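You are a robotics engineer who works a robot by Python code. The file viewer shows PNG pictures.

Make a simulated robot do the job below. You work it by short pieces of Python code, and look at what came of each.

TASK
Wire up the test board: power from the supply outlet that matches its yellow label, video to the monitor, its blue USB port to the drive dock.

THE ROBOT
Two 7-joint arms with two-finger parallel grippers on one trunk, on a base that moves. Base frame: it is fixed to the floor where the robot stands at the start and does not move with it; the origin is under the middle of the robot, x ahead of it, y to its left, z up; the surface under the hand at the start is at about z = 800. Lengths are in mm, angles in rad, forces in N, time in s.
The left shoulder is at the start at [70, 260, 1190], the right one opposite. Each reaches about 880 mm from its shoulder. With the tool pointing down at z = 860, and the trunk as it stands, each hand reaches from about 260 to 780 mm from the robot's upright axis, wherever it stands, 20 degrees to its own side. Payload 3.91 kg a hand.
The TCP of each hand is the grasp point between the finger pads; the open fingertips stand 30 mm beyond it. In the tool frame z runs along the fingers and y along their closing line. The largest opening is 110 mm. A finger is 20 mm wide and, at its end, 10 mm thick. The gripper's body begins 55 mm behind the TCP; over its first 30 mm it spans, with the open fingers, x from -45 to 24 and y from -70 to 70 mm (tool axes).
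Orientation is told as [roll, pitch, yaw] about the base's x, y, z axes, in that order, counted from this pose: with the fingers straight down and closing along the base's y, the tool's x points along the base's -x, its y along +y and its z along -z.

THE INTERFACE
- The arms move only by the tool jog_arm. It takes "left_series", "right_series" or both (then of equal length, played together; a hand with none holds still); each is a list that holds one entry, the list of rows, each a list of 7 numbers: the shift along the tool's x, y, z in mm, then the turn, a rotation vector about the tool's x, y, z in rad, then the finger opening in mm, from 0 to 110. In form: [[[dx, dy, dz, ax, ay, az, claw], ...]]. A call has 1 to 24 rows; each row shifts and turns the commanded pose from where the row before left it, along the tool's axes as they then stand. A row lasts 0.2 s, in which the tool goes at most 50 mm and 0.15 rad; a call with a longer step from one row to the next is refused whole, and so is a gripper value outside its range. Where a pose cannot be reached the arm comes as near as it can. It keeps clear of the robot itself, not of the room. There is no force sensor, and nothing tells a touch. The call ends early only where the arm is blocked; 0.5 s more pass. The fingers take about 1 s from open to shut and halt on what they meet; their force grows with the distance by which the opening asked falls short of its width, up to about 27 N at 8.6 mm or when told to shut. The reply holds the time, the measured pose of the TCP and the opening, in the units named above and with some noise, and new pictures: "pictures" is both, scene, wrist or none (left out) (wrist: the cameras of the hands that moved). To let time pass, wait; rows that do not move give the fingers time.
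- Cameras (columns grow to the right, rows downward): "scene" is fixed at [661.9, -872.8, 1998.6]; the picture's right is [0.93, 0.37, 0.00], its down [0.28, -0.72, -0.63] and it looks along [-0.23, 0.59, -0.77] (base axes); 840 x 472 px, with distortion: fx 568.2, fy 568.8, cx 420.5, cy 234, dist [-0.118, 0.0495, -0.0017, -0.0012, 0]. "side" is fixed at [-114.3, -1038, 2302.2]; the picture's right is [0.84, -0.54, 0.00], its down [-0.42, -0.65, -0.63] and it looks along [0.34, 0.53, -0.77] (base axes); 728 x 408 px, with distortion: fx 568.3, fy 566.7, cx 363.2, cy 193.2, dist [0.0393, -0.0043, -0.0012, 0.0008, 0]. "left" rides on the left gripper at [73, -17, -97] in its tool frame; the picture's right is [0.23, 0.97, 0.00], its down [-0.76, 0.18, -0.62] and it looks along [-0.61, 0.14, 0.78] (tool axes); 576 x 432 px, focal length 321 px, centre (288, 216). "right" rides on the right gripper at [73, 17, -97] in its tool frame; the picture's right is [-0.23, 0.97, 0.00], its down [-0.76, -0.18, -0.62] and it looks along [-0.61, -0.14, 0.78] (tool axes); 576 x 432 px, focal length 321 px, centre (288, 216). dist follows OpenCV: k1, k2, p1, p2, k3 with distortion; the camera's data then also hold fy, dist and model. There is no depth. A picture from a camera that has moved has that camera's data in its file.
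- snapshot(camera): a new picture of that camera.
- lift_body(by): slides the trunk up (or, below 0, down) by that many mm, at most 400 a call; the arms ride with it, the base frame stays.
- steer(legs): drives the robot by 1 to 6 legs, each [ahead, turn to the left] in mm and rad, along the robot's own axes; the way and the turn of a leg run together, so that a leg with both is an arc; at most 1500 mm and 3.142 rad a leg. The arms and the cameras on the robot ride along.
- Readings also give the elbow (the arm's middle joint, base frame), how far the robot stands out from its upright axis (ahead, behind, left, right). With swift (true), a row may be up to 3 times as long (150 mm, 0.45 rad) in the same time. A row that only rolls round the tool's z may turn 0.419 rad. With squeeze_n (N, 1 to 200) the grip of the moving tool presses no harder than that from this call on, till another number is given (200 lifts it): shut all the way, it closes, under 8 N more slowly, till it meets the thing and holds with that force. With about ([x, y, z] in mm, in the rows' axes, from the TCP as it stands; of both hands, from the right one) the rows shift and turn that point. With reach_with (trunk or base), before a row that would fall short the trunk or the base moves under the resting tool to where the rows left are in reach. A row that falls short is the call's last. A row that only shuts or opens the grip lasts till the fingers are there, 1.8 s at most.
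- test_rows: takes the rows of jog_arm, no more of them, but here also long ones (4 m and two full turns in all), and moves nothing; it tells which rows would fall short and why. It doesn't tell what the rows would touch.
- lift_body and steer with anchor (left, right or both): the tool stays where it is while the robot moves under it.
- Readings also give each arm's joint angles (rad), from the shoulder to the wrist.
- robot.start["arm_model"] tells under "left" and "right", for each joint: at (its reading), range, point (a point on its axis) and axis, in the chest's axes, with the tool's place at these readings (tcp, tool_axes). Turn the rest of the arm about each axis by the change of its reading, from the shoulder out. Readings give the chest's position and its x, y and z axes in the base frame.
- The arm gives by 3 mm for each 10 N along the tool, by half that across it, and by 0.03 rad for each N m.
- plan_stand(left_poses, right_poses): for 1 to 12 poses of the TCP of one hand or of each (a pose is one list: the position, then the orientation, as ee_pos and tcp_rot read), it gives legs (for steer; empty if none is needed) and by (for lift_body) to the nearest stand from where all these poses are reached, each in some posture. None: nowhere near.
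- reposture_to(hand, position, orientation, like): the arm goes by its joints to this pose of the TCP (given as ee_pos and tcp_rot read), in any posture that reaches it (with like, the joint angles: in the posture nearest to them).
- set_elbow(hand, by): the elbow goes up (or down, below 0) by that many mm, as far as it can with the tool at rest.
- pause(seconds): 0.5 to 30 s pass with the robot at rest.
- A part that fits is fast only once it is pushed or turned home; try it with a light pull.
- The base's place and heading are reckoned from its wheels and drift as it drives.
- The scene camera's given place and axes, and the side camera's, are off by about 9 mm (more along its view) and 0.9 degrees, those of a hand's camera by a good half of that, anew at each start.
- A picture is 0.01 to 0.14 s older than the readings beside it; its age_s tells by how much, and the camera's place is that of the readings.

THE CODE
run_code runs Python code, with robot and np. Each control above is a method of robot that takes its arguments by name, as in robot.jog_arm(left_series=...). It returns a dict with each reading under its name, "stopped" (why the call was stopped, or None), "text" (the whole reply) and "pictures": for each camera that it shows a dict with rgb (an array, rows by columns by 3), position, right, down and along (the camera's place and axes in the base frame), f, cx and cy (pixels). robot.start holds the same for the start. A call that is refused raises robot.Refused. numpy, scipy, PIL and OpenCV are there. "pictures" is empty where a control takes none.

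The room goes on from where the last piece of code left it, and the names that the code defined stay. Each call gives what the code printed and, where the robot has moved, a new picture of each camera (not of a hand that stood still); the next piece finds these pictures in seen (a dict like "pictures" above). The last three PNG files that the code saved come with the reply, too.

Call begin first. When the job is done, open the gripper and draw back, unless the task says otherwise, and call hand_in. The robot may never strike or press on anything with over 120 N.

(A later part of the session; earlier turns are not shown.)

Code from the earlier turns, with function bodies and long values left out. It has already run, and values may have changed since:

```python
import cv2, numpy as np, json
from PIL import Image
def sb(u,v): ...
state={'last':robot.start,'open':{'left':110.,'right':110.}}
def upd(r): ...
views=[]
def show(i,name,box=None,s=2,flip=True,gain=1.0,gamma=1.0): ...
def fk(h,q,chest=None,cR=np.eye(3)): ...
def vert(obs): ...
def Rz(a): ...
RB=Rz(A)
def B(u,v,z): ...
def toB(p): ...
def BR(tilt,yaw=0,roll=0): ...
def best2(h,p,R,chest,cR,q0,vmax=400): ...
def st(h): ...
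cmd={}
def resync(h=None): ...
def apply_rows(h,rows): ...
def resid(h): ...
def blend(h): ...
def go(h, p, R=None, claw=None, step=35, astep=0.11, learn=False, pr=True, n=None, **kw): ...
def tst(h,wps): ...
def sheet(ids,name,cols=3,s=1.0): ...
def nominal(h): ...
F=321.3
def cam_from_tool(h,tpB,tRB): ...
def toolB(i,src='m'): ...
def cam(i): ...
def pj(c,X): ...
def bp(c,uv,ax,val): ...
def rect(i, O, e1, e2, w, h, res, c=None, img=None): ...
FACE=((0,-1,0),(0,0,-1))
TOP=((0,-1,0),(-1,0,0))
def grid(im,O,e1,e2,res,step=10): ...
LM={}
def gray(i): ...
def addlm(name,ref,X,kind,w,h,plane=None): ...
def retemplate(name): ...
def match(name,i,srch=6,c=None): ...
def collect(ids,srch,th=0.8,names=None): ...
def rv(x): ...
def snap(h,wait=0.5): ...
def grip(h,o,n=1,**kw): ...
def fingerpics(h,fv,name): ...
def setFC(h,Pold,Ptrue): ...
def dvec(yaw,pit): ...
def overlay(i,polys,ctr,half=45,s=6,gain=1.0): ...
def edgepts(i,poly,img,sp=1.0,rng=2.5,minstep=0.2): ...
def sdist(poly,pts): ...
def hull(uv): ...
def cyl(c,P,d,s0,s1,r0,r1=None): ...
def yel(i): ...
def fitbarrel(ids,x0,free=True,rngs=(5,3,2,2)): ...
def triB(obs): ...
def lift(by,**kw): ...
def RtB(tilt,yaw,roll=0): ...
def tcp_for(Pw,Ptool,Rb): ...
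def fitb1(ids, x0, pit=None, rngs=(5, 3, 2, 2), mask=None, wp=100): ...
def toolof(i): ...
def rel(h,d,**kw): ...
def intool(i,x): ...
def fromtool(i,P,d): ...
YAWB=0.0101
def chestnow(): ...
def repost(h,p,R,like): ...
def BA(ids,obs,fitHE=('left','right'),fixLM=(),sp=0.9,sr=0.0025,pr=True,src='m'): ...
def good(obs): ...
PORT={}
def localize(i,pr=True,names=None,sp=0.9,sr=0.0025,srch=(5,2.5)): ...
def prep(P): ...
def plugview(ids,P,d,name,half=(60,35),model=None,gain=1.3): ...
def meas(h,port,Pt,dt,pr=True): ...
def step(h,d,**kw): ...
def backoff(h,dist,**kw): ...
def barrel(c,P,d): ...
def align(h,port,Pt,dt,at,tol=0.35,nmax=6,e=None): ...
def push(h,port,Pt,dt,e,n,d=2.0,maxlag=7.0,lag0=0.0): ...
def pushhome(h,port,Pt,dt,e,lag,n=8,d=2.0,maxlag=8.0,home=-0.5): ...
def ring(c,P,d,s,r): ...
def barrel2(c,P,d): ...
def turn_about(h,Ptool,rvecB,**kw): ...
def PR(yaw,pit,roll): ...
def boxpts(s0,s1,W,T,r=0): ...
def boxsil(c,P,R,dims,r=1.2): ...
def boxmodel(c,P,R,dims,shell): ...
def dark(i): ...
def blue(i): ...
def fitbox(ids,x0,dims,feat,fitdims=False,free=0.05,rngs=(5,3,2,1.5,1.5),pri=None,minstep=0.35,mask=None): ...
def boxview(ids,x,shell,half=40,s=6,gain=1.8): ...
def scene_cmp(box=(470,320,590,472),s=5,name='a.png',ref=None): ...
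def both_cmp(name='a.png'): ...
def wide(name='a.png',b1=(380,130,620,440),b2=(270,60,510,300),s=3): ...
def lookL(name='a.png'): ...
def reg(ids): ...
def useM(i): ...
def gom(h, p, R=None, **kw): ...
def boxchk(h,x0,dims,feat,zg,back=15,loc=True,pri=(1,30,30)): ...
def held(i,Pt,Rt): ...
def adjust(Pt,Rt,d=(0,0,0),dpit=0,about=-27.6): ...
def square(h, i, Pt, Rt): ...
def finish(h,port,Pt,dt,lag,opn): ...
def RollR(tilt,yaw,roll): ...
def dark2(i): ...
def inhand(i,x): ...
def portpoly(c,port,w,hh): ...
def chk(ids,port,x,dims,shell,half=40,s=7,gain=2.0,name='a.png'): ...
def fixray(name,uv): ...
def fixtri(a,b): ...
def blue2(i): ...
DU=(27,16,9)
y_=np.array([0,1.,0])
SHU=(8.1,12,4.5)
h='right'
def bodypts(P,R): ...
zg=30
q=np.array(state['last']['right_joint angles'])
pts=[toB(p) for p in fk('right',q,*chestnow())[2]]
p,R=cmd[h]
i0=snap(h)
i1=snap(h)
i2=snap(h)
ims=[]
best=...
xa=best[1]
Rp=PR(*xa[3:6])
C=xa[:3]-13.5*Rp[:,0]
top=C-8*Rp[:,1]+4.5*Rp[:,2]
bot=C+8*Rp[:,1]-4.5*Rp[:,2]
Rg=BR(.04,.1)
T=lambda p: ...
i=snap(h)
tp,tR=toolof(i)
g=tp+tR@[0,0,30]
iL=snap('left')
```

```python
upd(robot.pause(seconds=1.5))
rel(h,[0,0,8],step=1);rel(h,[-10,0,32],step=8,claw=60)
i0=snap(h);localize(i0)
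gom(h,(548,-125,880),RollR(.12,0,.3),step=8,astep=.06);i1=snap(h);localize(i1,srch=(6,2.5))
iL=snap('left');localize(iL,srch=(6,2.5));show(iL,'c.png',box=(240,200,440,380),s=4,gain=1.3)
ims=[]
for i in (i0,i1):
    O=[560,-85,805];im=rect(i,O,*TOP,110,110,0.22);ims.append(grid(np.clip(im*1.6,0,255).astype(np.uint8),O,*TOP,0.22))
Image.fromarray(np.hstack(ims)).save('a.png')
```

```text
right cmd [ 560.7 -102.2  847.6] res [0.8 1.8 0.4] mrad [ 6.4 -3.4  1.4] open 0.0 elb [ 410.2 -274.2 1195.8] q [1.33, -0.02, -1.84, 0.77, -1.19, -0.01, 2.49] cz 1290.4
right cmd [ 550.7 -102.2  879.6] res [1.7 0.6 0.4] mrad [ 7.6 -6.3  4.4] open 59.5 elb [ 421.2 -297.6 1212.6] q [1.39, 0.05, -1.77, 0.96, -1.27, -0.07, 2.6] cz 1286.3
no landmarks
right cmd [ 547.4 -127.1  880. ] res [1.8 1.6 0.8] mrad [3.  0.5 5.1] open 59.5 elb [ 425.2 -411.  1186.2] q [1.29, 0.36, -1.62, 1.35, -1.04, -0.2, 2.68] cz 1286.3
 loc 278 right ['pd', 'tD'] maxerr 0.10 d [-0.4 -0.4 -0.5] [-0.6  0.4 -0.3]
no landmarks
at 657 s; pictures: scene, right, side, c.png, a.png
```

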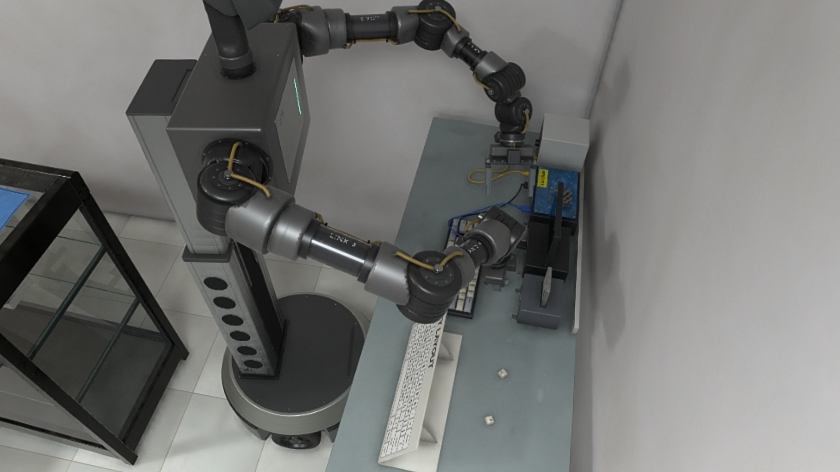

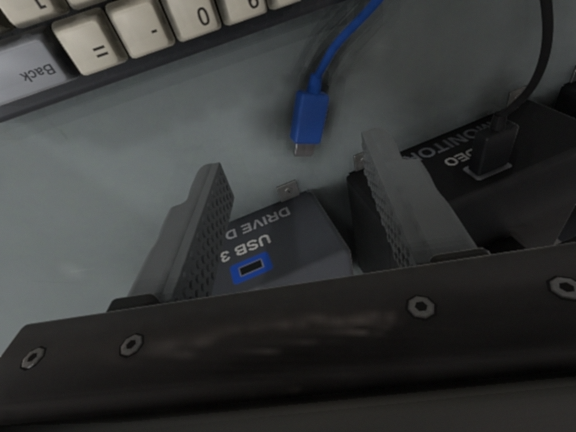

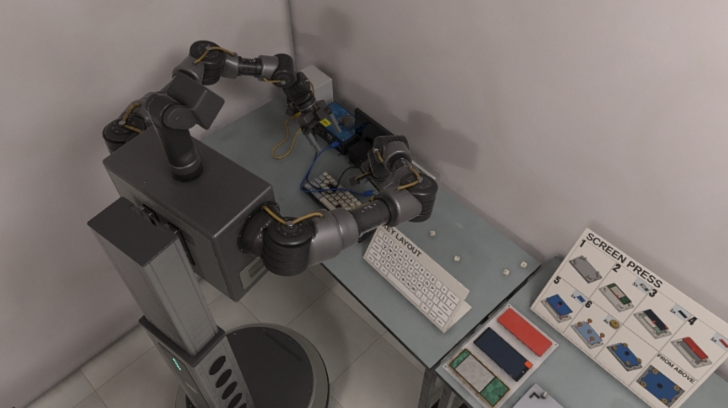

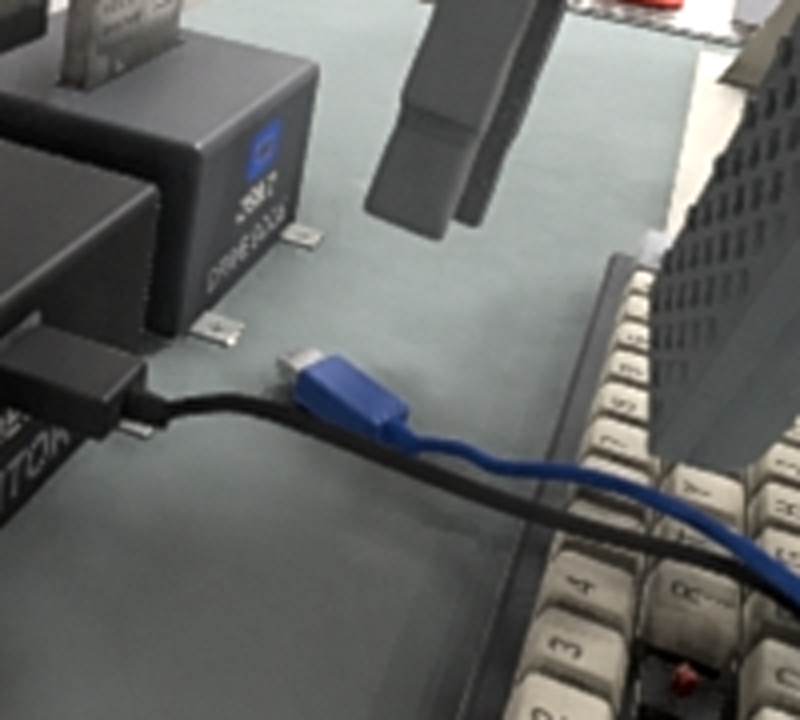

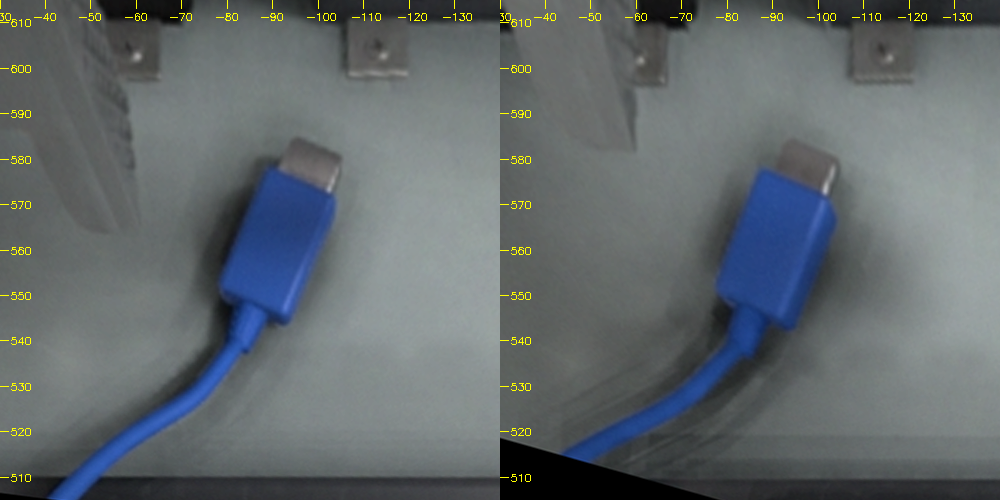

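```python
xa,e_,n=fitbox([i0,i1],[573,-96,805,-.4,0,0],(27.2,16.4,9.3),blue2,free=0.15);print(np.round(xa[:6],3).tolist(),e_,n)
Image.fromarray(boxview([i0,i1],xa,SHU,half=42,s=6,gain=1.8)).save('a.png')
c0,cR0=chestnow();qR=np.array(state['last']['right_joint angles']);qL=np.array(state['last']['left_joint angles']);print(toB(c0))
for turn in(0,-0.2,-0.35,-0.5):
    cR=Rz(turn)@cR0;print('---',turn)
    for hh,p,R in[('right',(555,-88,832),BR(.18,-.4)),('right',(594,-153,871),BR(.18,0)),('right',(545,-300,930),BR(.55,1.4)),('left',(555,-88,832),BR(.18,-.4)),('left',(594,-153,871),BR(.18,0))]:
        o=best2(hh,B(*p),R,c0,cR,qR if hh=='right' else np.array([1.4,.1,-1.9,.9,-1,0,2.2]));print(hh,p,o[0],'%.3f %.2f'%o[1:3],o[3],o[4])
```

```text
[572.287, -96.575, 806.395, -0.41, 0.07, 0.01] 0.03224780404954686 [144, 144]
[ -61.4 -137.6 1286.3]
--- 0
right (555, -88, 832) [ 1.1 -0.  -1.   0.7 -1.3 -0.9  2.6] 0.007 0.12 5 [ 379.8 -271.5 1115.6]
right (594, -153, 871) [ 1.4  0.2 -1.9  1.  -1.1 -0.1  2.7] 0.002 0.33 5 [ 428.8 -337.6 1215.4]
right (545, -300, 930) [ 1.4  0.9 -1.7  1.6 -0.8  0.1  1.1] 0.000 0.68 5 [ 363.9 -597.2 1232.1]
left (555, -88, 832) [ 1.3 -0.4 -2.4  0.5 -0.8  0.3  2.2] 0.845 0.00 2 [ 309.2   30.8 1190.4]
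left (594, -153, 871) [ 1.  -0.4 -0.6  0.5 -0.6 -1.2  1.1] 14.800 0.00 2 [ 279.4   28.5 1116.5]
--- -0.2
right (555, -88, 832) [ 0.9 -0.3 -0.6  0.5 -0.7 -1.3  1.7] 0.011 0.08 2 [ 308.4 -262.8 1097.6]
right (594, -153, 871) [ 1.4 -0.3 -2.1  0.6 -1.   0.2  2.5] 0.007 0.15 2 [ 360.5 -278.5 1211.9]
right (545, -300, 930) [ 1.5  0.5 -2.   1.4 -0.7  0.3  1.1] 0.000 0.61 3 [ 345.  -569.3 1254. ]
left (555, -88, 832) [ 1.3  0.  -1.9  0.9 -1.  -0.1  2.1] 0.000 0.41 2 [ 374.1   96.8 1185.5]
left (594, -153, 871) [ 1.4 -0.4 -2.3  0.4 -1.   0.4  2.6] 0.034 0.01 2 [ 340.5  -41.7 1201.4]
--- -0.35
right (555, -88, 832) [ 0.9 -0.4 -0.7  0.6 -0.5 -1.2  1.6] 13.176 0.00 2 [ 265.9 -282.3 1085.4]
right (594, -153, 871) [ 1.  -0.4 -0.5  0.4 -0.4 -1.3  0.9] 0.699 0.00 2 [ 295.4 -292.7 1130.1]
right (545, -300, 930) [ 1.5  0.3 -2.1  1.2 -0.6  0.4  1.1] 0.000 0.51 3 [ 322.5 -539.1 1260.2]
left (555, -88, 832) [ 1.4  0.2 -1.9  1.2 -1.  -0.2  2.3] 0.000 0.47 5 [ 416.   118.  1197.2]
left (594, -153, 871) [ 1.4 -0.  -1.9  0.8 -1.1 -0.1  2.6] 0.002 0.35 5 [ 408.4   18.3 1213.6]
--- -0.5
right (555, -88, 832) [ 0.8 -0.4 -0.9  0.7 -0.6 -1.1  1.7] 33.465 0.00 2 [ 230.5 -321.9 1073.5]
right (594, -153, 871) [ 1.  -0.4 -0.7  0.6 -0.7 -1.1  1.2] 22.768 0.00 2 [ 257.4 -334.7 1112.1]
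right (545, -300, 930) [ 1.5  0.  -1.9  0.9 -0.8  0.5  0.9] 0.001 0.42 2 [ 292.6 -498.2 1234.6]
left (555, -88, 832) [ 1.4  0.5 -1.9  1.4 -1.  -0.3  2.4] 0.000 0.48 5 [ 450.9  129.6 1202.4]
left (594, -153, 871) [ 1.4  0.3 -1.8  1.1 -1.2 -0.2  2.7] 0.003 0.27 7 [ 451.8   47.  1208.6]
at 657 s; pictures: a.png
```

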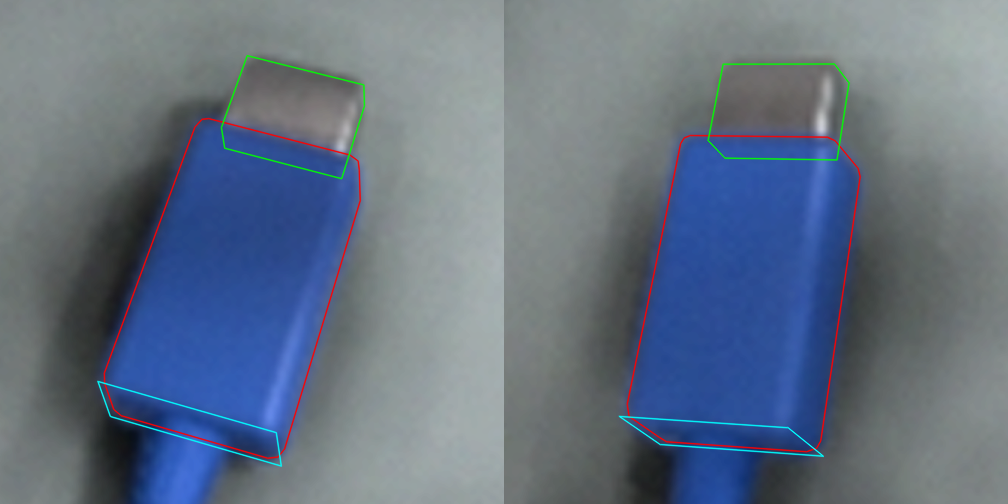

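```python
gom('right',(535,-140,980),BR(.25,.4));gom('right',(510,-210,1060),BR(.5,1.4))
gom('left',(500,110,1020),BR(.45,-.9),claw=60);gom('left',(450,100,1020),BR(.3,-.1))
r=upd(robot.steer(legs=[[0,-0.36]]));print(r['stopped']);resync();st('left');st('right')
iL=snap('left');localize(iL,srch=(12,5,2.5),sp=8,sr=.02);iR=snap('right');localize(iR,srch=(12,5,2.5),sp=8,sr=.02)
sheet([iL,iR],'a.png',cols=2,s=1.3)
```

```text
right cmd [ 534.3 -142.1  980. ] res [ 2.4  2.8 -1. ] mrad [-2.3 -2.1  9.4] open 59.5 elb [ 437.1 -393.4 1278.4] q [1.54, 0.31, -1.72, 1.57, -1.28, -0.24, 2.6] cz 1291.8
right cmd [ 509. -212. 1060.] res [1.7 0.9 0.7] mrad [7.2 0.5 5.1] open 59.5 elb [ 396.3 -554.2 1309.1] q [1.67, 0.76, -1.68, 1.88, -1.0, 0.09, 1.53] cz 1282.0
left cmd [ 500.3  108.1 1020. ] res [-0.4 -1.6 -0.8] mrad [-1.9  0.8 -1.8] open 60.4 elb [ 260.6  357.7 1300.5] q [1.63, 0.52, -1.78, 1.63, -0.94, 0.03, 1.59] cz 1286.7
left cmd [ 450.3   98.3 1020. ] res [ 0.7  1.  -0.4] mrad [-3.3 -3.7  3.2] open 60.4 elb [ 285.1  320.5 1314. ] q [1.68, 0.41, -1.76, 1.86, -1.28, -0.22, 2.71] cz 1282.9
None
left B [ 501.5 -100.1 1020.8] rpy [-0.002, -0.303, -0.472] open 60.4 elbowB [ 425.6  168.5 1316.7] q [1.68, 0.41, -1.76, 1.85, -1.28, -0.22, 2.7] chestz 1283.2 t 666.9
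right B [ 446.3 -411.  1060.9] rpy [0.004, -0.505, 1.034] open 59.5 elbowB [ 213.7 -691.  1307.9] q [1.67, 0.76, -1.68, 1.88, -1.0, 0.09, 1.53] chestz 1283.2 t 666.9
 loc 280 left ['pd', 'tD', 'tD1', 'tD2', 'tMR'] maxerr 0.05 d [-1.9  4.   0. ] [ 2.8 -4.  11.9]
no landmarks
at 668 s; pictures: scene, right, left, side, a.png
```

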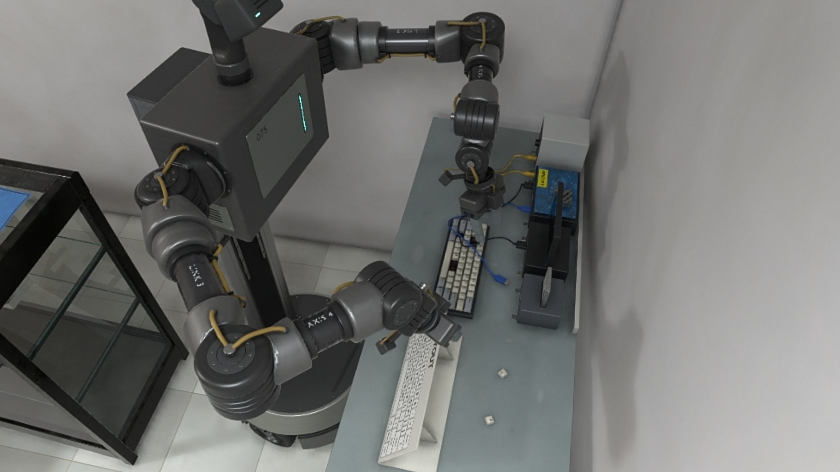

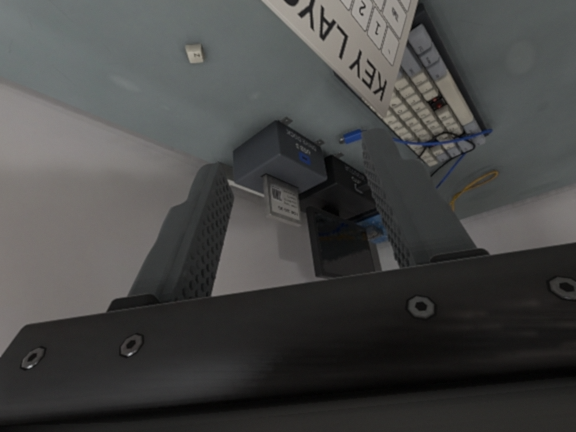

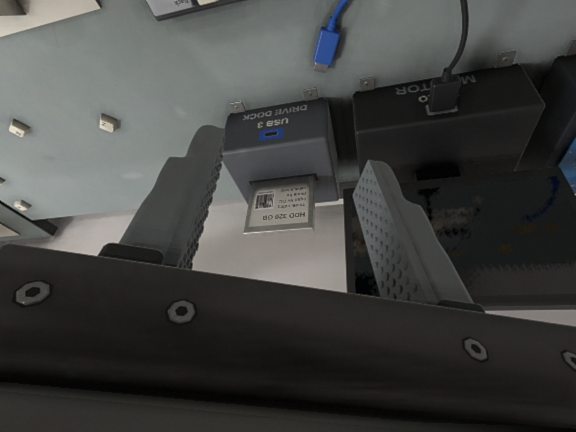

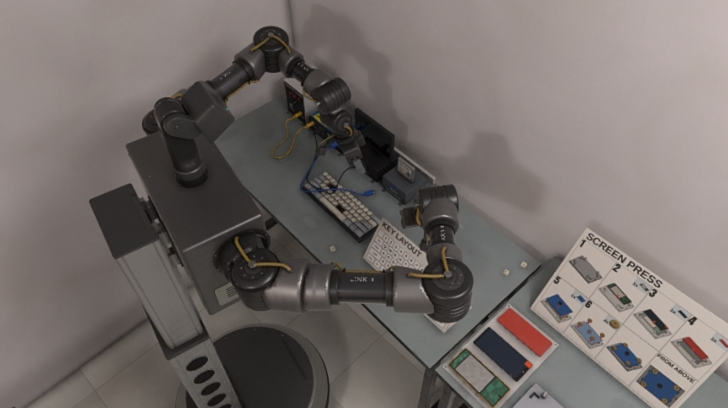

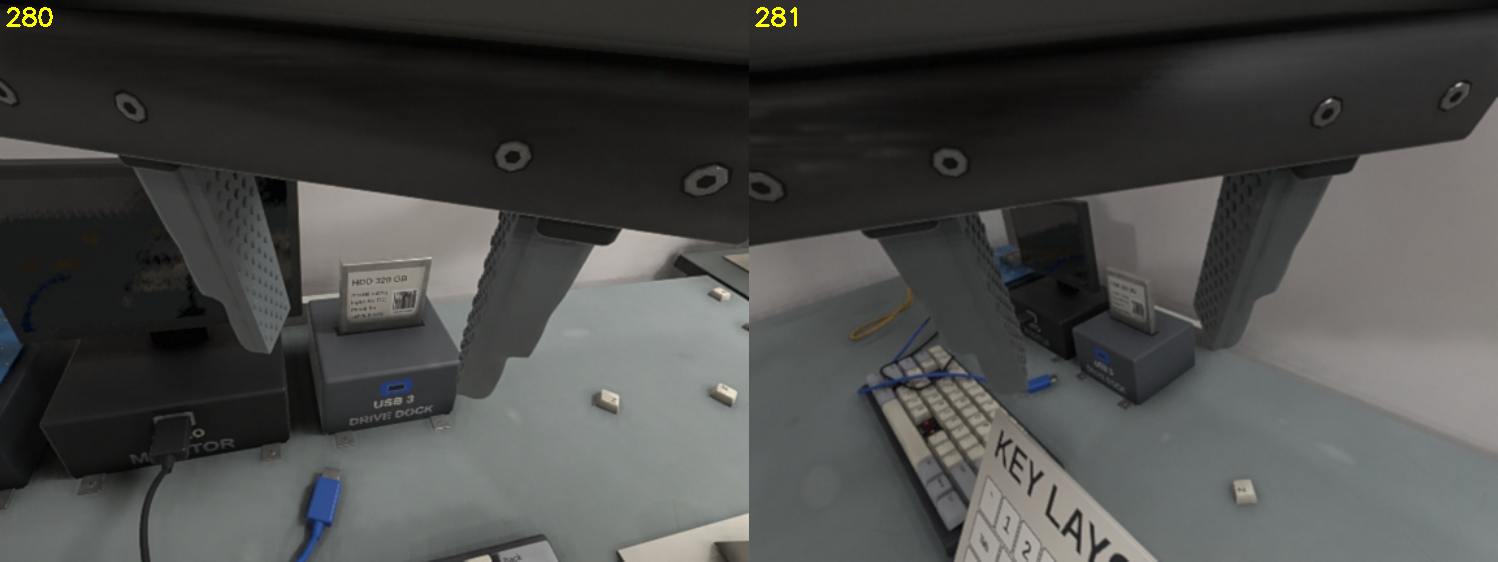

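```python
reg([iL]);h='left'
gom(h,(535,-110,910),BR(.25,-.1),claw=70);i1=snap(h);localize(i1,srch=(8,2.5),sp=4,sr=.01)
gom(h,(540,-60,890),BR(.2,-.4));i2=snap(h);localize(i2,srch=(8,2.5),sp=4,sr=.01)
gom(h,(545,-85,880),BR(.18,-.41));i3=snap(h);localize(i3,srch=(8,2.5),sp=4,sr=.01)
reg([i1,i2,i3])
for i in(i1,i2,i3): localize(i)
tst('right',[((555,-330,1040),BR(.55,1.45)),((560,-300,920),BR(.62,1.5))])
gom('right',(555,-330,1040),BR(.55,1.45),claw=90);gom('right',(560,-300,920),BR(.62,1.5),step=20)
iR=snap('right');localize(iR,srch=(6,2.5))
xa,e_,n=fitbox([i1,i2,i3,iR],[573,-96,805,-.4,0,0],(27.2,16.4,9.3),blue2,free=0.15);print(np.round(xa[:6],3).tolist(),e_,n,xa[9:])
Image.fromarray(boxview([i1,i2,i3,iR],xa,SHU,half=38,s=5,gain=1.5)).save('a.png')
```

```text
WOFF yaw 0.0160 shift at hand [-1.4  5.9 -0. ] [16.]
left cmd [ 536.2 -116.5  910. ] res [ 1.3  0.2 -0.5] mrad [1.5 4.9 4.2] open 70.1 elb [ 429.2  104.4 1244.6] q [1.5, 0.25, -1.87, 1.49, -1.18, -0.28, 2.86] cz 1280.0
 loc 282 left ['pd', 'tD1'] maxerr 0.01 d [ 0.4 -0.6 -1. ] [ 1.2 -1.4 -1.2]
left cmd [542.  -66.5 890. ] res [ 0.6  1.4 -0.8] mrad [-6.  -3.9  0.2] open 70.1 elb [ 424.4  158.2 1239.2] q [1.49, 0.39, -1.92, 1.51, -1.06, -0.21, 2.43] cz 1279.1
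no landmarks
left cmd [546.6 -91.6 880. ] res [ 1.4  1.3 -0.7] mrad [2.2 0.1 3.3] open 70.1 elb [ 425.7  127.7 1234.8] q [1.47, 0.3, -1.93, 1.4, -1.06, -0.17, 2.41] cz 1282.1
 loc 284 left ['pd', 'tD', 'tD1'] maxerr 0.06 d [ 0.9 -1.5  0.2] [ 3.9 -3.5 -0.3]
WOFF yaw 0.0155 shift at hand [-1.1  5.9 -0. ] [14.8 16.  15.6]
 loc 282 left ['pd', 'tD1'] maxerr 0.07 d [-0.1  0.1 -0.7] [ 0.6 -0.1 -0.3]
no landmarks
 loc 284 left ['pd', 'tD', 'tD1'] maxerr 0.12 d [ 0.4 -0.5  0.3] [ 0.8 -1.3 -0.5]
test: every row is in reach
right cmd [ 552.3 -336.  1040. ] res [ 1.5  1.9 -1.7] mrad [1.2 1.6 8.5] open 89.7 elb [ 308.3 -562.2 1302.6] q [1.64, 0.34, -1.78, 1.19, -0.98, 0.49, 0.95] cz 1281.9
right cmd [ 557.8 -306.1  920. ] res [-1.1  1.2  0.6] mrad [-5.4 -4.5  1. ] open 89.7 elb [ 318.2 -524.2 1220.3] q [1.41, 0.23, -1.83, 0.97, -0.8, 0.5, 0.8] cz 1291.7
no landmarks
[570.438, -96.31, 807.546, -0.407, 0.043, -0.01] 0.03640592250363284 [130, 127, 142, 68] [ 0.4 -0.6 -0.  -0.5  0.4 -0.9  0.1 -0.   0.  -0.1  0.   0. ]
at 677 s; pictures: scene, right, left, side, a.png
```

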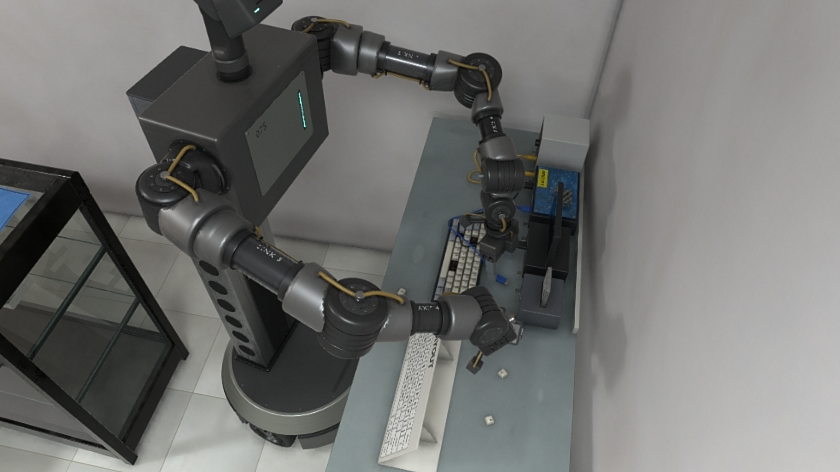

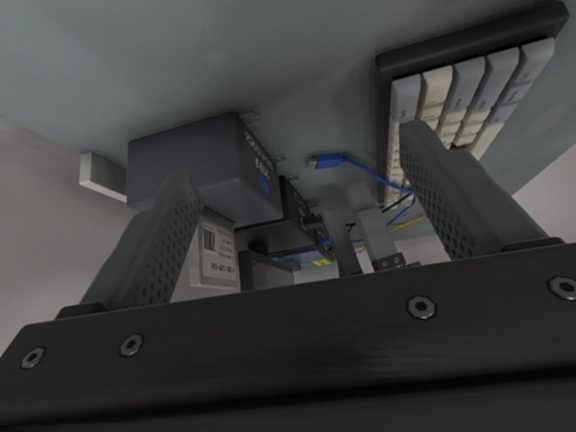

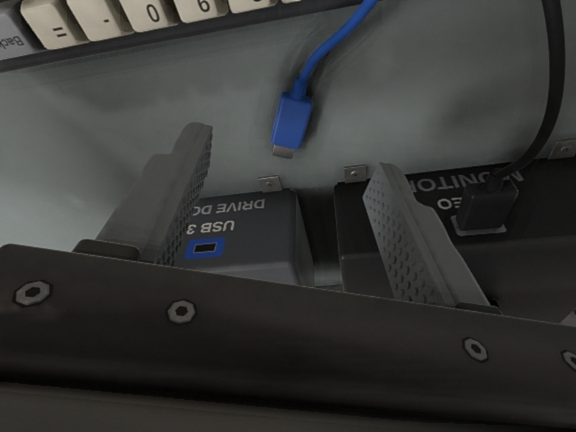

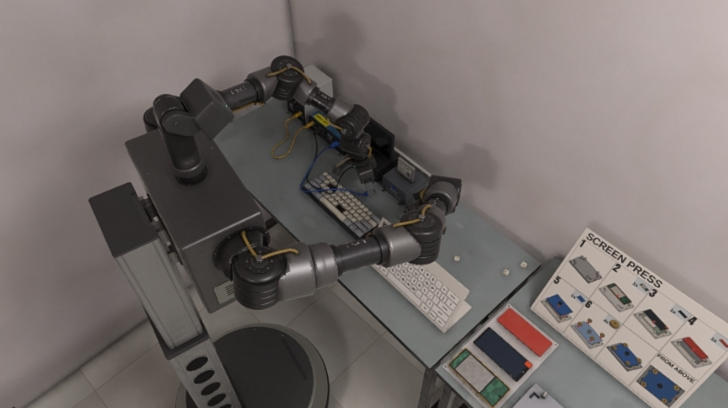

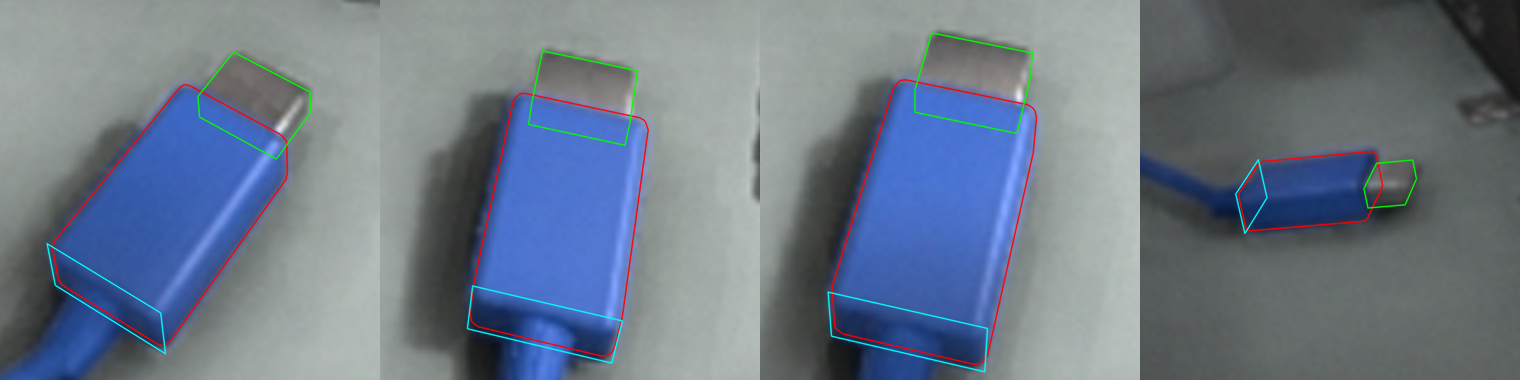

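```python
tl=0.23
ax=PR(*xa[3:6])[:,0];G=xa[:3]-15*ax;Rg=BR(tl,xa[3]);zg=27.2
P=tcp_for(np.r_[G[:2],805.8],[0,0,zg],Rg);print(P)
gom(h,P+[0,0,30],Rg,claw=29,step=12,astep=.06)
i,x,d,d0=boxchk(h,xa,(27.2,16.4,9.3),blue2,zg,back=15,pri=(3,30,30))
tp,tR=toolof(i);cz=(tp+tR@[10,0,30])[2]
rel(h,[(d[0]+d0[0])/2,(d[1]+d0[1])/2,809-cz],step=7)
i,x,d,d0=boxchk(h,xa,(27.2,16.4,9.3),blue2,zg,back=15,pri=(3,30,30))
tp,tR=toolof(i);cz=(tp+tR@[10,0,30])[2]
rel(h,[(d[0]+d0[0])/2,(d[1]+d0[1])/2,801.3-cz],step=4)
i,x,d,d0=boxchk(h,xa,(27.2,16.4,9.3),blue2,zg,back=15,pri=(3,30,30))
show(i,'a.png',box=(100,120,450,400),s=3,gain=1.3)
```

```text
[551.  -87.9 832.3]
left cmd [552.1 -93.9 862.3] res [ 1.9 -0.3 -1. ] mrad [0.8 1.8 3.6] open 28.8 elb [ 423.3  129.6 1220.8] q [1.42, 0.3, -1.94, 1.36, -0.98, -0.23, 2.37] cz 1291.6
[570.324, -96.502, 808.735, -0.409, 0.064, -0.005] [164] need [ -2.72  -0.   -27.8 ] by map [ -2.63   0.17 -28.67] corner z 830.6
left cmd [549.4 -93.8 840.7] res [0.8 0.  0.1] mrad [0.  0.  3.6] open 28.8 elb [ 421.1  127.8 1206.1] q [1.38, 0.29, -1.95, 1.33, -0.95, -0.25, 2.35] cz 1291.6
[571.364, -96.571, 807.423, -0.417, 0.112, -0.003] [169] need [ 2.24 -0.1  -8.08] by map [ 1.19  0.06 -6.93] corner z 808.9
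left cmd [551.1 -93.9 833.1] res [-0.3 -0.7 -0.7] mrad [0.8 1.8 3.6] open 28.8 elb [ 418.5  120.2 1202.2] q [1.36, 0.28, -1.95, 1.31, -0.94, -0.24, 2.33] cz 1291.6
[571.337, -96.775, 807.503, -0.416, 0.11, -0.01] [174] need [ 1.33  0.8  -0.95] by map [0.3  1.17 0.1 ] corner z 801.8
at 682 s; pictures: scene, left, side, a.png
```

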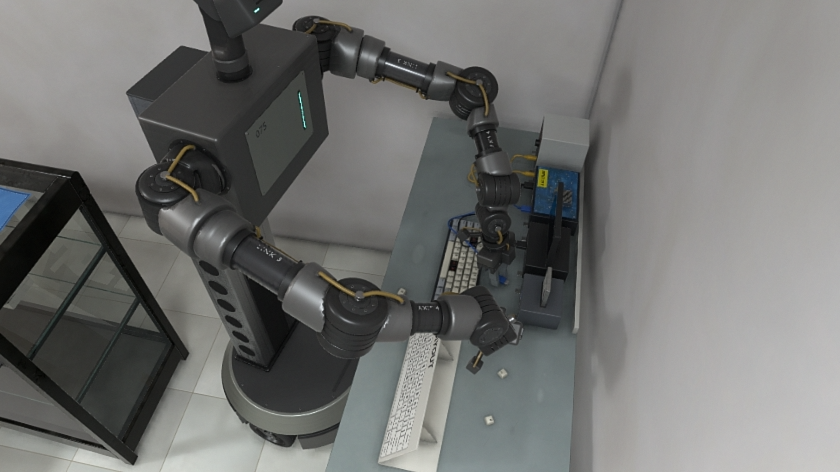

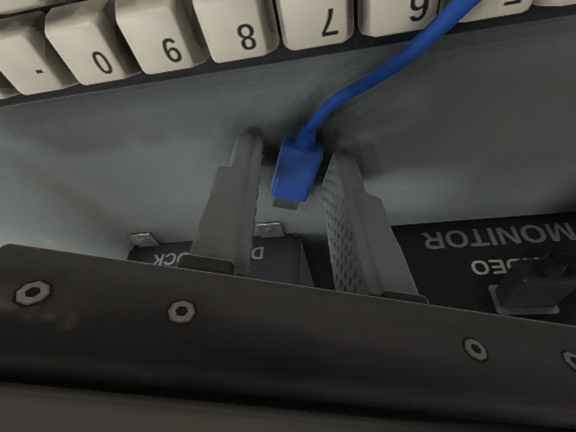

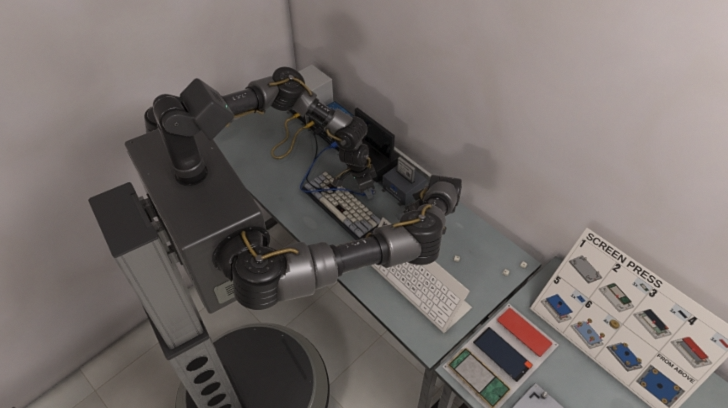

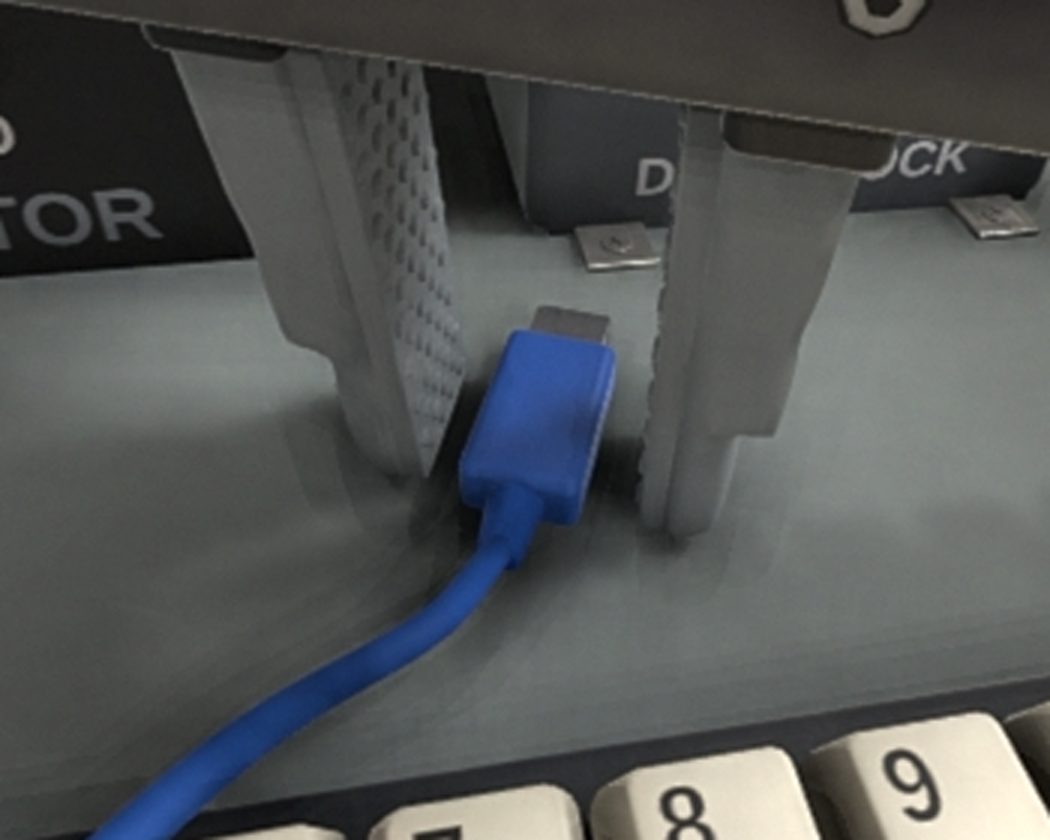

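```python
turn_about(h,[0,0,27],Rz(xa[3])@np.array([0,-0.07,0]));rel(h,[0.8,0.8,0],step=3)
xa2=np.r_[571.3,-96.7,807.5,-.415,.11,0]
i,x,d,d0=boxchk(h,xa2,(27.2,16.4,9.3),blue2,zg,back=15,pri=(3,3,30));ipre=i;xpre=x
inhand(ipre,xpre)
grip(h,19);grip(h,0)
ig=snap(h);localize(ig)
Pt,Rt=inhand(ig,xpre);dt=Rt[:,0]
rel(h,[0,0,38],step=8)
i=snap(h);localize(i);iR=snap('right');localize(iR)
ims=[boxview([j],np.r_[held(j,Pt,Rt),DU],SHU,half=50,s=5,gain=1.5) for j in (ig,i)]+[boxview([iR],np.r_[held(i,Pt,Rt),DU],SHU,half=31,s=8,gain=1.5)]
Image.fromarray(np.hstack([im[:496] for im in ims])).save('a.png')
```

```text
left cmd [550.2 -92.3 832.7] res [-0.5 -0.8  1.2] mrad [-1.9  3.  -1. ] open 28.8 elb [ 418.3  136.3 1199.6] q [1.35, 0.32, -1.95, 1.38, -0.88, -0.34, 2.34] cz 1291.6
[570.101, -96.901, 808.107, -0.42, 0.11, -0.008] [171] need [ 0.52 -0.56 -0.84] by map [ 1.69 -0.43 -1.45] corner z 801.7
in tool [-15.2  -0.5  31. ] tilt 0.188 yaw err -0.011
left opening 18.8
left opening 15.8
 loc 290 left ['tM2', 'tD2', 'tMR'] maxerr 0.08 d [ 1.   0.6 -0.2] [ 1.8 -0.  -0.4]
in tool [-14.1  -1.5  30.7] tilt 0.188 yaw err -0.012
left cmd [550.2 -92.3 870.7] res [-0.2  0.8  0.2] mrad [-1.9  3.  -1. ] open 15.8 elb [ 421.2  146.7 1219.6] q [1.41, 0.35, -1.91, 1.46, -0.96, -0.33, 2.39] cz 1291.6
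 loc 291 left ['tM2', 'tD2', 'tMR'] maxerr 0.08 d [ 1.5 -0.4 -0.9] [ 1.  -0.2 -0.6]
no landmarks
at 688 s; pictures: scene, left, side, a.png
```

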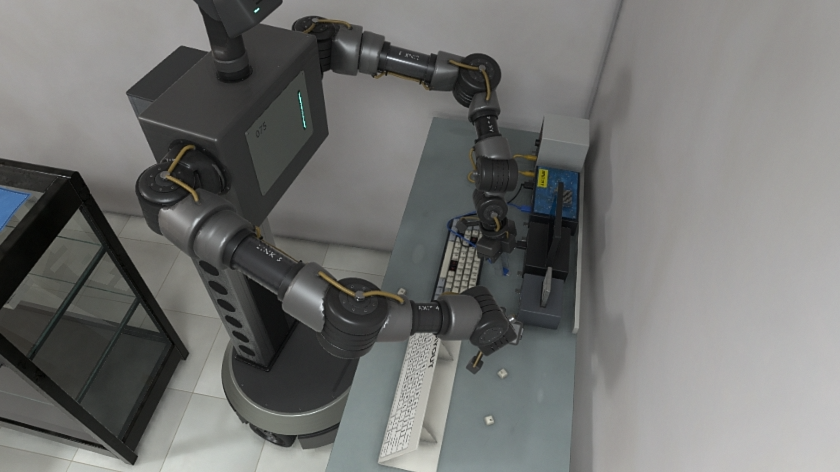

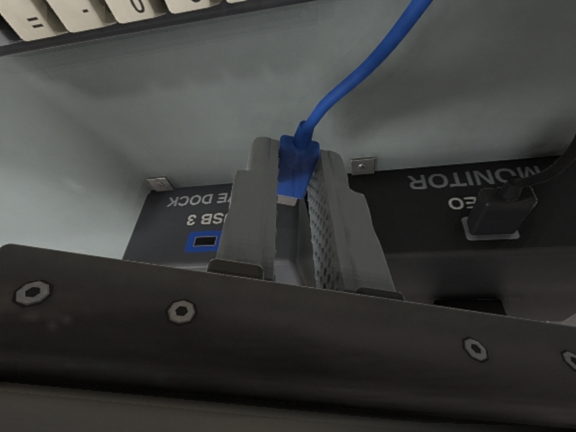

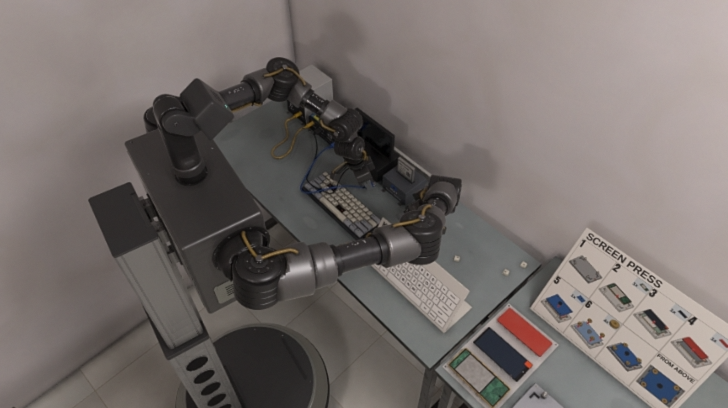

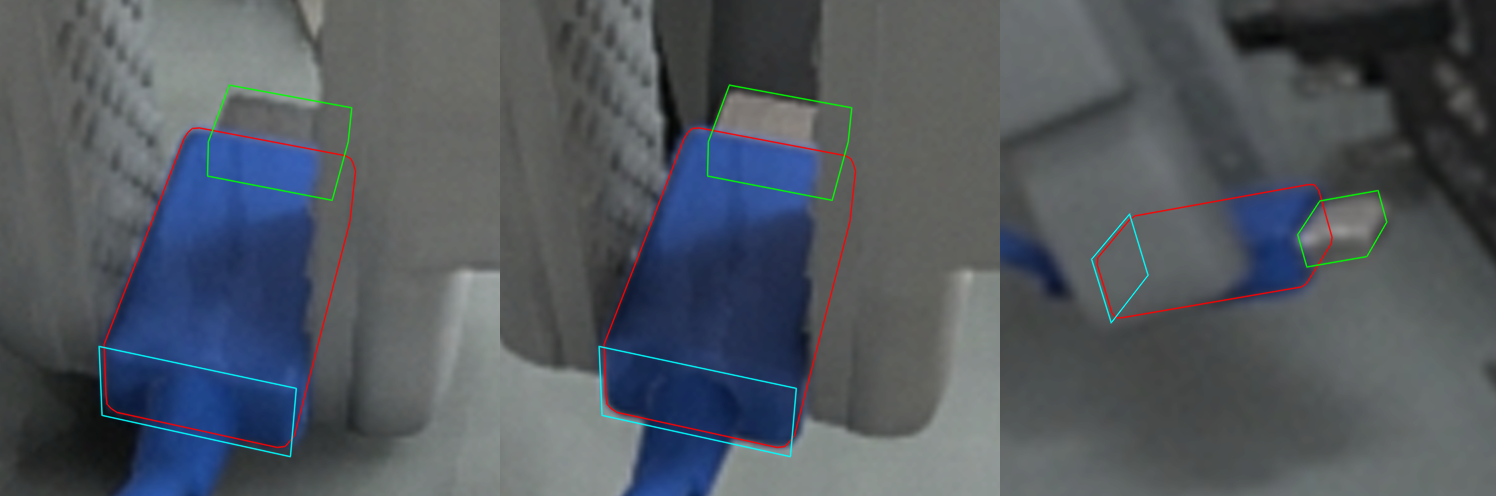

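```python
def fitin(j,P0,R0_):
    x,e_,n=fitbox([j],held(j,P0,R0_),DU,blue2,pri=(100,10,100),rngs=(3,2,1.5),minstep=.3);print(j,n,end=' ');return inhand(j,x)
a_=np.array([-np.cos(.184),0,np.sin(.184)]);RtB_=np.c_[a_,y_,np.cross(a_,y_)]
for j in (219,220,222): fitin(j,np.array([-16.7,0,30.05]),RtB_)
for j in (ig,i): fitin(j,Pt,Rt)
Pt=np.array([-14.7,0,31.2])
RI=RB@Rz(YAWB)@Rt.T
P=tcp_for(PORT['pd']-Rz(YAWB)@[28,0,0],Pt,RI);print(P)
tst(h,[(P+[-10,0,3],RI),(P+[28,0,0],RI)])
gom(h,P+[-10,0,3],RI,step=8,astep=.05);gom(h,P,RI,step=8)
addlm('pdL',32,LM['pd']['X']+Rz(YAWB)@np.array([0,8,2.0]),FACE,12,14)
addlm('tCK',32,LM['tD2']['X']+Rz(YAWB)@np.array([0,-10,0]),FACE,18,13)
i,e=meas(h,'pd',Pt,dt);iR=snap('right');localize(iR)
chk([i,iR],'pd',held(i,Pt,Rt),DU,SHU,half=45,s=6,gain=1.6)
```

```text
219 [119] in tool [-16.6   0.2  29.9] tilt 0.143 yaw err 0.002
220 [110] in tool [-16.1  -0.   29.1] tilt 0.152 yaw err -0.003
222 [106] in tool [-16.1  -0.   29.1] tilt 0.154 yaw err -0.003
290 [126] in tool [-13.4  -0.3  29.6] tilt 0.198 yaw err -0.000
291 [122] in tool [-13.8  -0.2  30.3] tilt 0.203 yaw err -0.005
[ 565.2 -153.9  872.7]
test: every row is in reach
left cmd [ 555.2 -160.   875.7] res [-0.5 -1.4  1.1] mrad [-4.9  6.6 -0.6] open 15.8 elb [ 416.6   44.  1212.3] q [1.38, 0.08, -1.8, 1.09, -1.19, -0.23, 2.75] cz 1291.6
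left cmd [ 565.2 -160.1  872.7] res [-0.8 -0.2 -0.6] mrad [-4.9  6.6 -0.6] open 15.8 elb [ 416.7   41.  1211.5] q [1.37, 0.06, -1.81, 1.03, -1.18, -0.21, 2.71] cz 1291.6
 loc 293 left ['tM2', 'tMR', 'pdL'] maxerr 0.07 d [ 1.3 -1.2  0.6] [ 2.1 -1.1 -2.9]
  shoulder-port [-27.57  -1.54   0.05] yaw -0.003 pit -0.003 nLM 3 meas-cmd [-0.77 -0.16 -0.52]
no landmarks
at 692 s; pictures: scene, left, side, a.png
```

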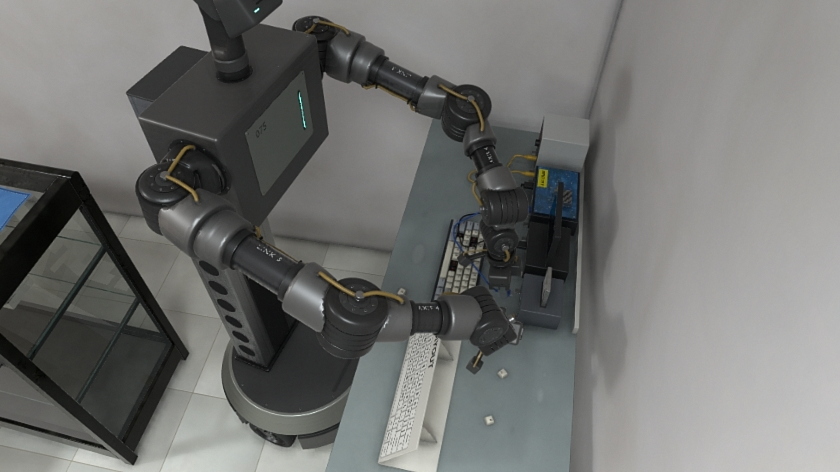

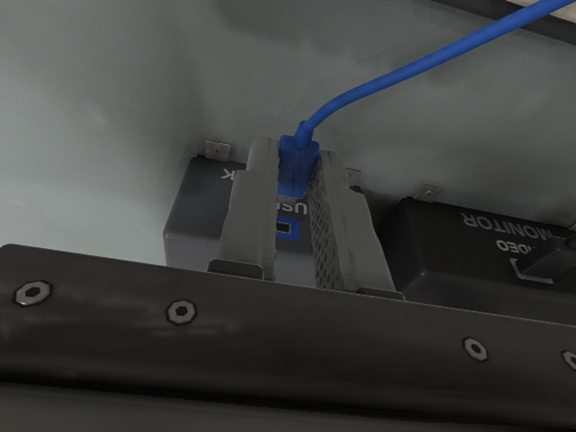

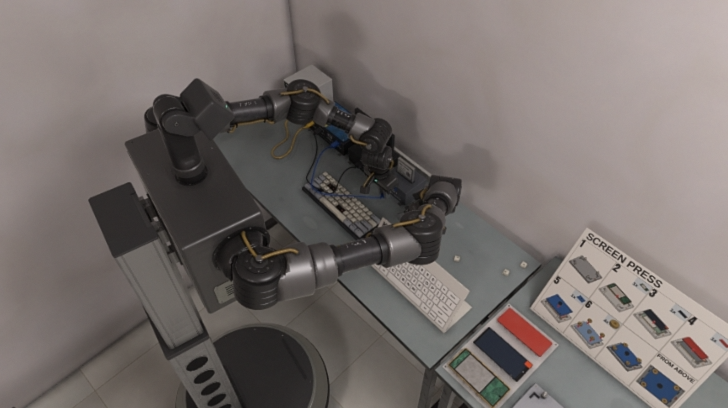

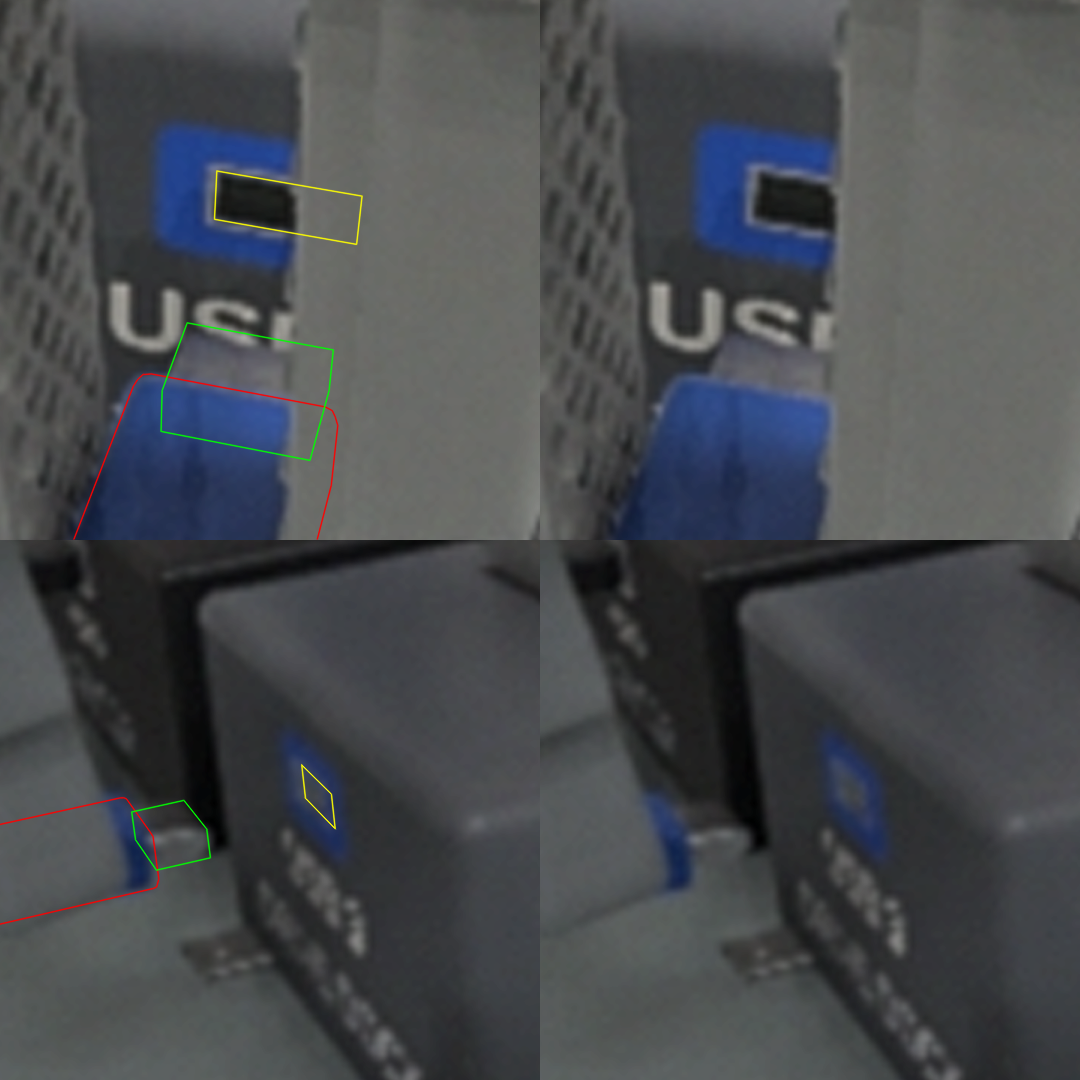

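```python
def relief(c,x):
    R=PR(*x[3:6]);th=np.linspace(0,2*np.pi,16)
    pts=np.vstack([x[:3]+(np.c_[np.full(16,a),r*np.cos(th),r*np.sin(th)])@R.T for a,r in((-27,3.3),(-36,2.7))])
    return [(hull(pj(c,pts)),(255,0,255))]
# place the right camera by the blue bezel of the port
def bezel_fix(j,port):
    c=cam(j);uv=pj(c,PORT[port]);b=blue2(j);y0,x0=int(uv[1]),int(uv[0]);w=np.clip(b[y0-14:y0+15,x0-10:x0+11]-0.45,0,None)
    yy,xx=np.mgrid[y0-14:y0+15,x0-10:x0+11];m=np.array([(w*xx).sum(),(w*yy).sum()])/w.sum();d=(m-uv)/F*np.linalg.norm(PORT[port]-c[0])
    print('bezel off px',m-uv);views[j]['cam']=(c[0]-c[1][0]*d[0]-c[1][1]*d[1],c[1])
bezel_fix(iR,'pd')
rows=[]
for dp in (0,-0.04,-0.08):
    P2,R2=adjust(Pt,Rt,dpit=dp,about=-8);x=held(i,P2,R2)
    rows.append(np.hstack([overlay(j,boxmodel(cam(j),x[:3],PR(*x[3:6]),DU,SHU)+relief(cam(j),x),pj(cam(j),x[:3]-13*PR(*x[3:6])[:,0]),hf,s,1.7)[a:b] for j,hf,s,a,b in((iR,40,10,230,570),)]))
raw=overlay(iR,[],pj(cam(iR),x[:3]-13*PR(*x[3:6])[:,0]),40,10,1.7)[230:570]
Image.fromarray(np.vstack([np.hstack([raw,rows[0]]),np.hstack(rows[1:])])).save('a.png')
ims=[]
for dp in (0,-0.04,-0.08):
    P2,R2=adjust(Pt,Rt,dpit=dp,about=-8);x=held(i,P2,R2)
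    ims.append(overlay(i,boxmodel(cam(i),x[:3],PR(*x[3:6]),DU,SHU)+relief(cam(i),x),pj(cam(i),x[:3]-16*PR(*x[3:6])[:,0]),50,8,1.6)[:,180:620])
Image.fromarray(np.hstack(ims)).save('b.png')
```

```text
bezel off px [-0.   0.1]
at 692 s; pictures: a.png, b.png
```

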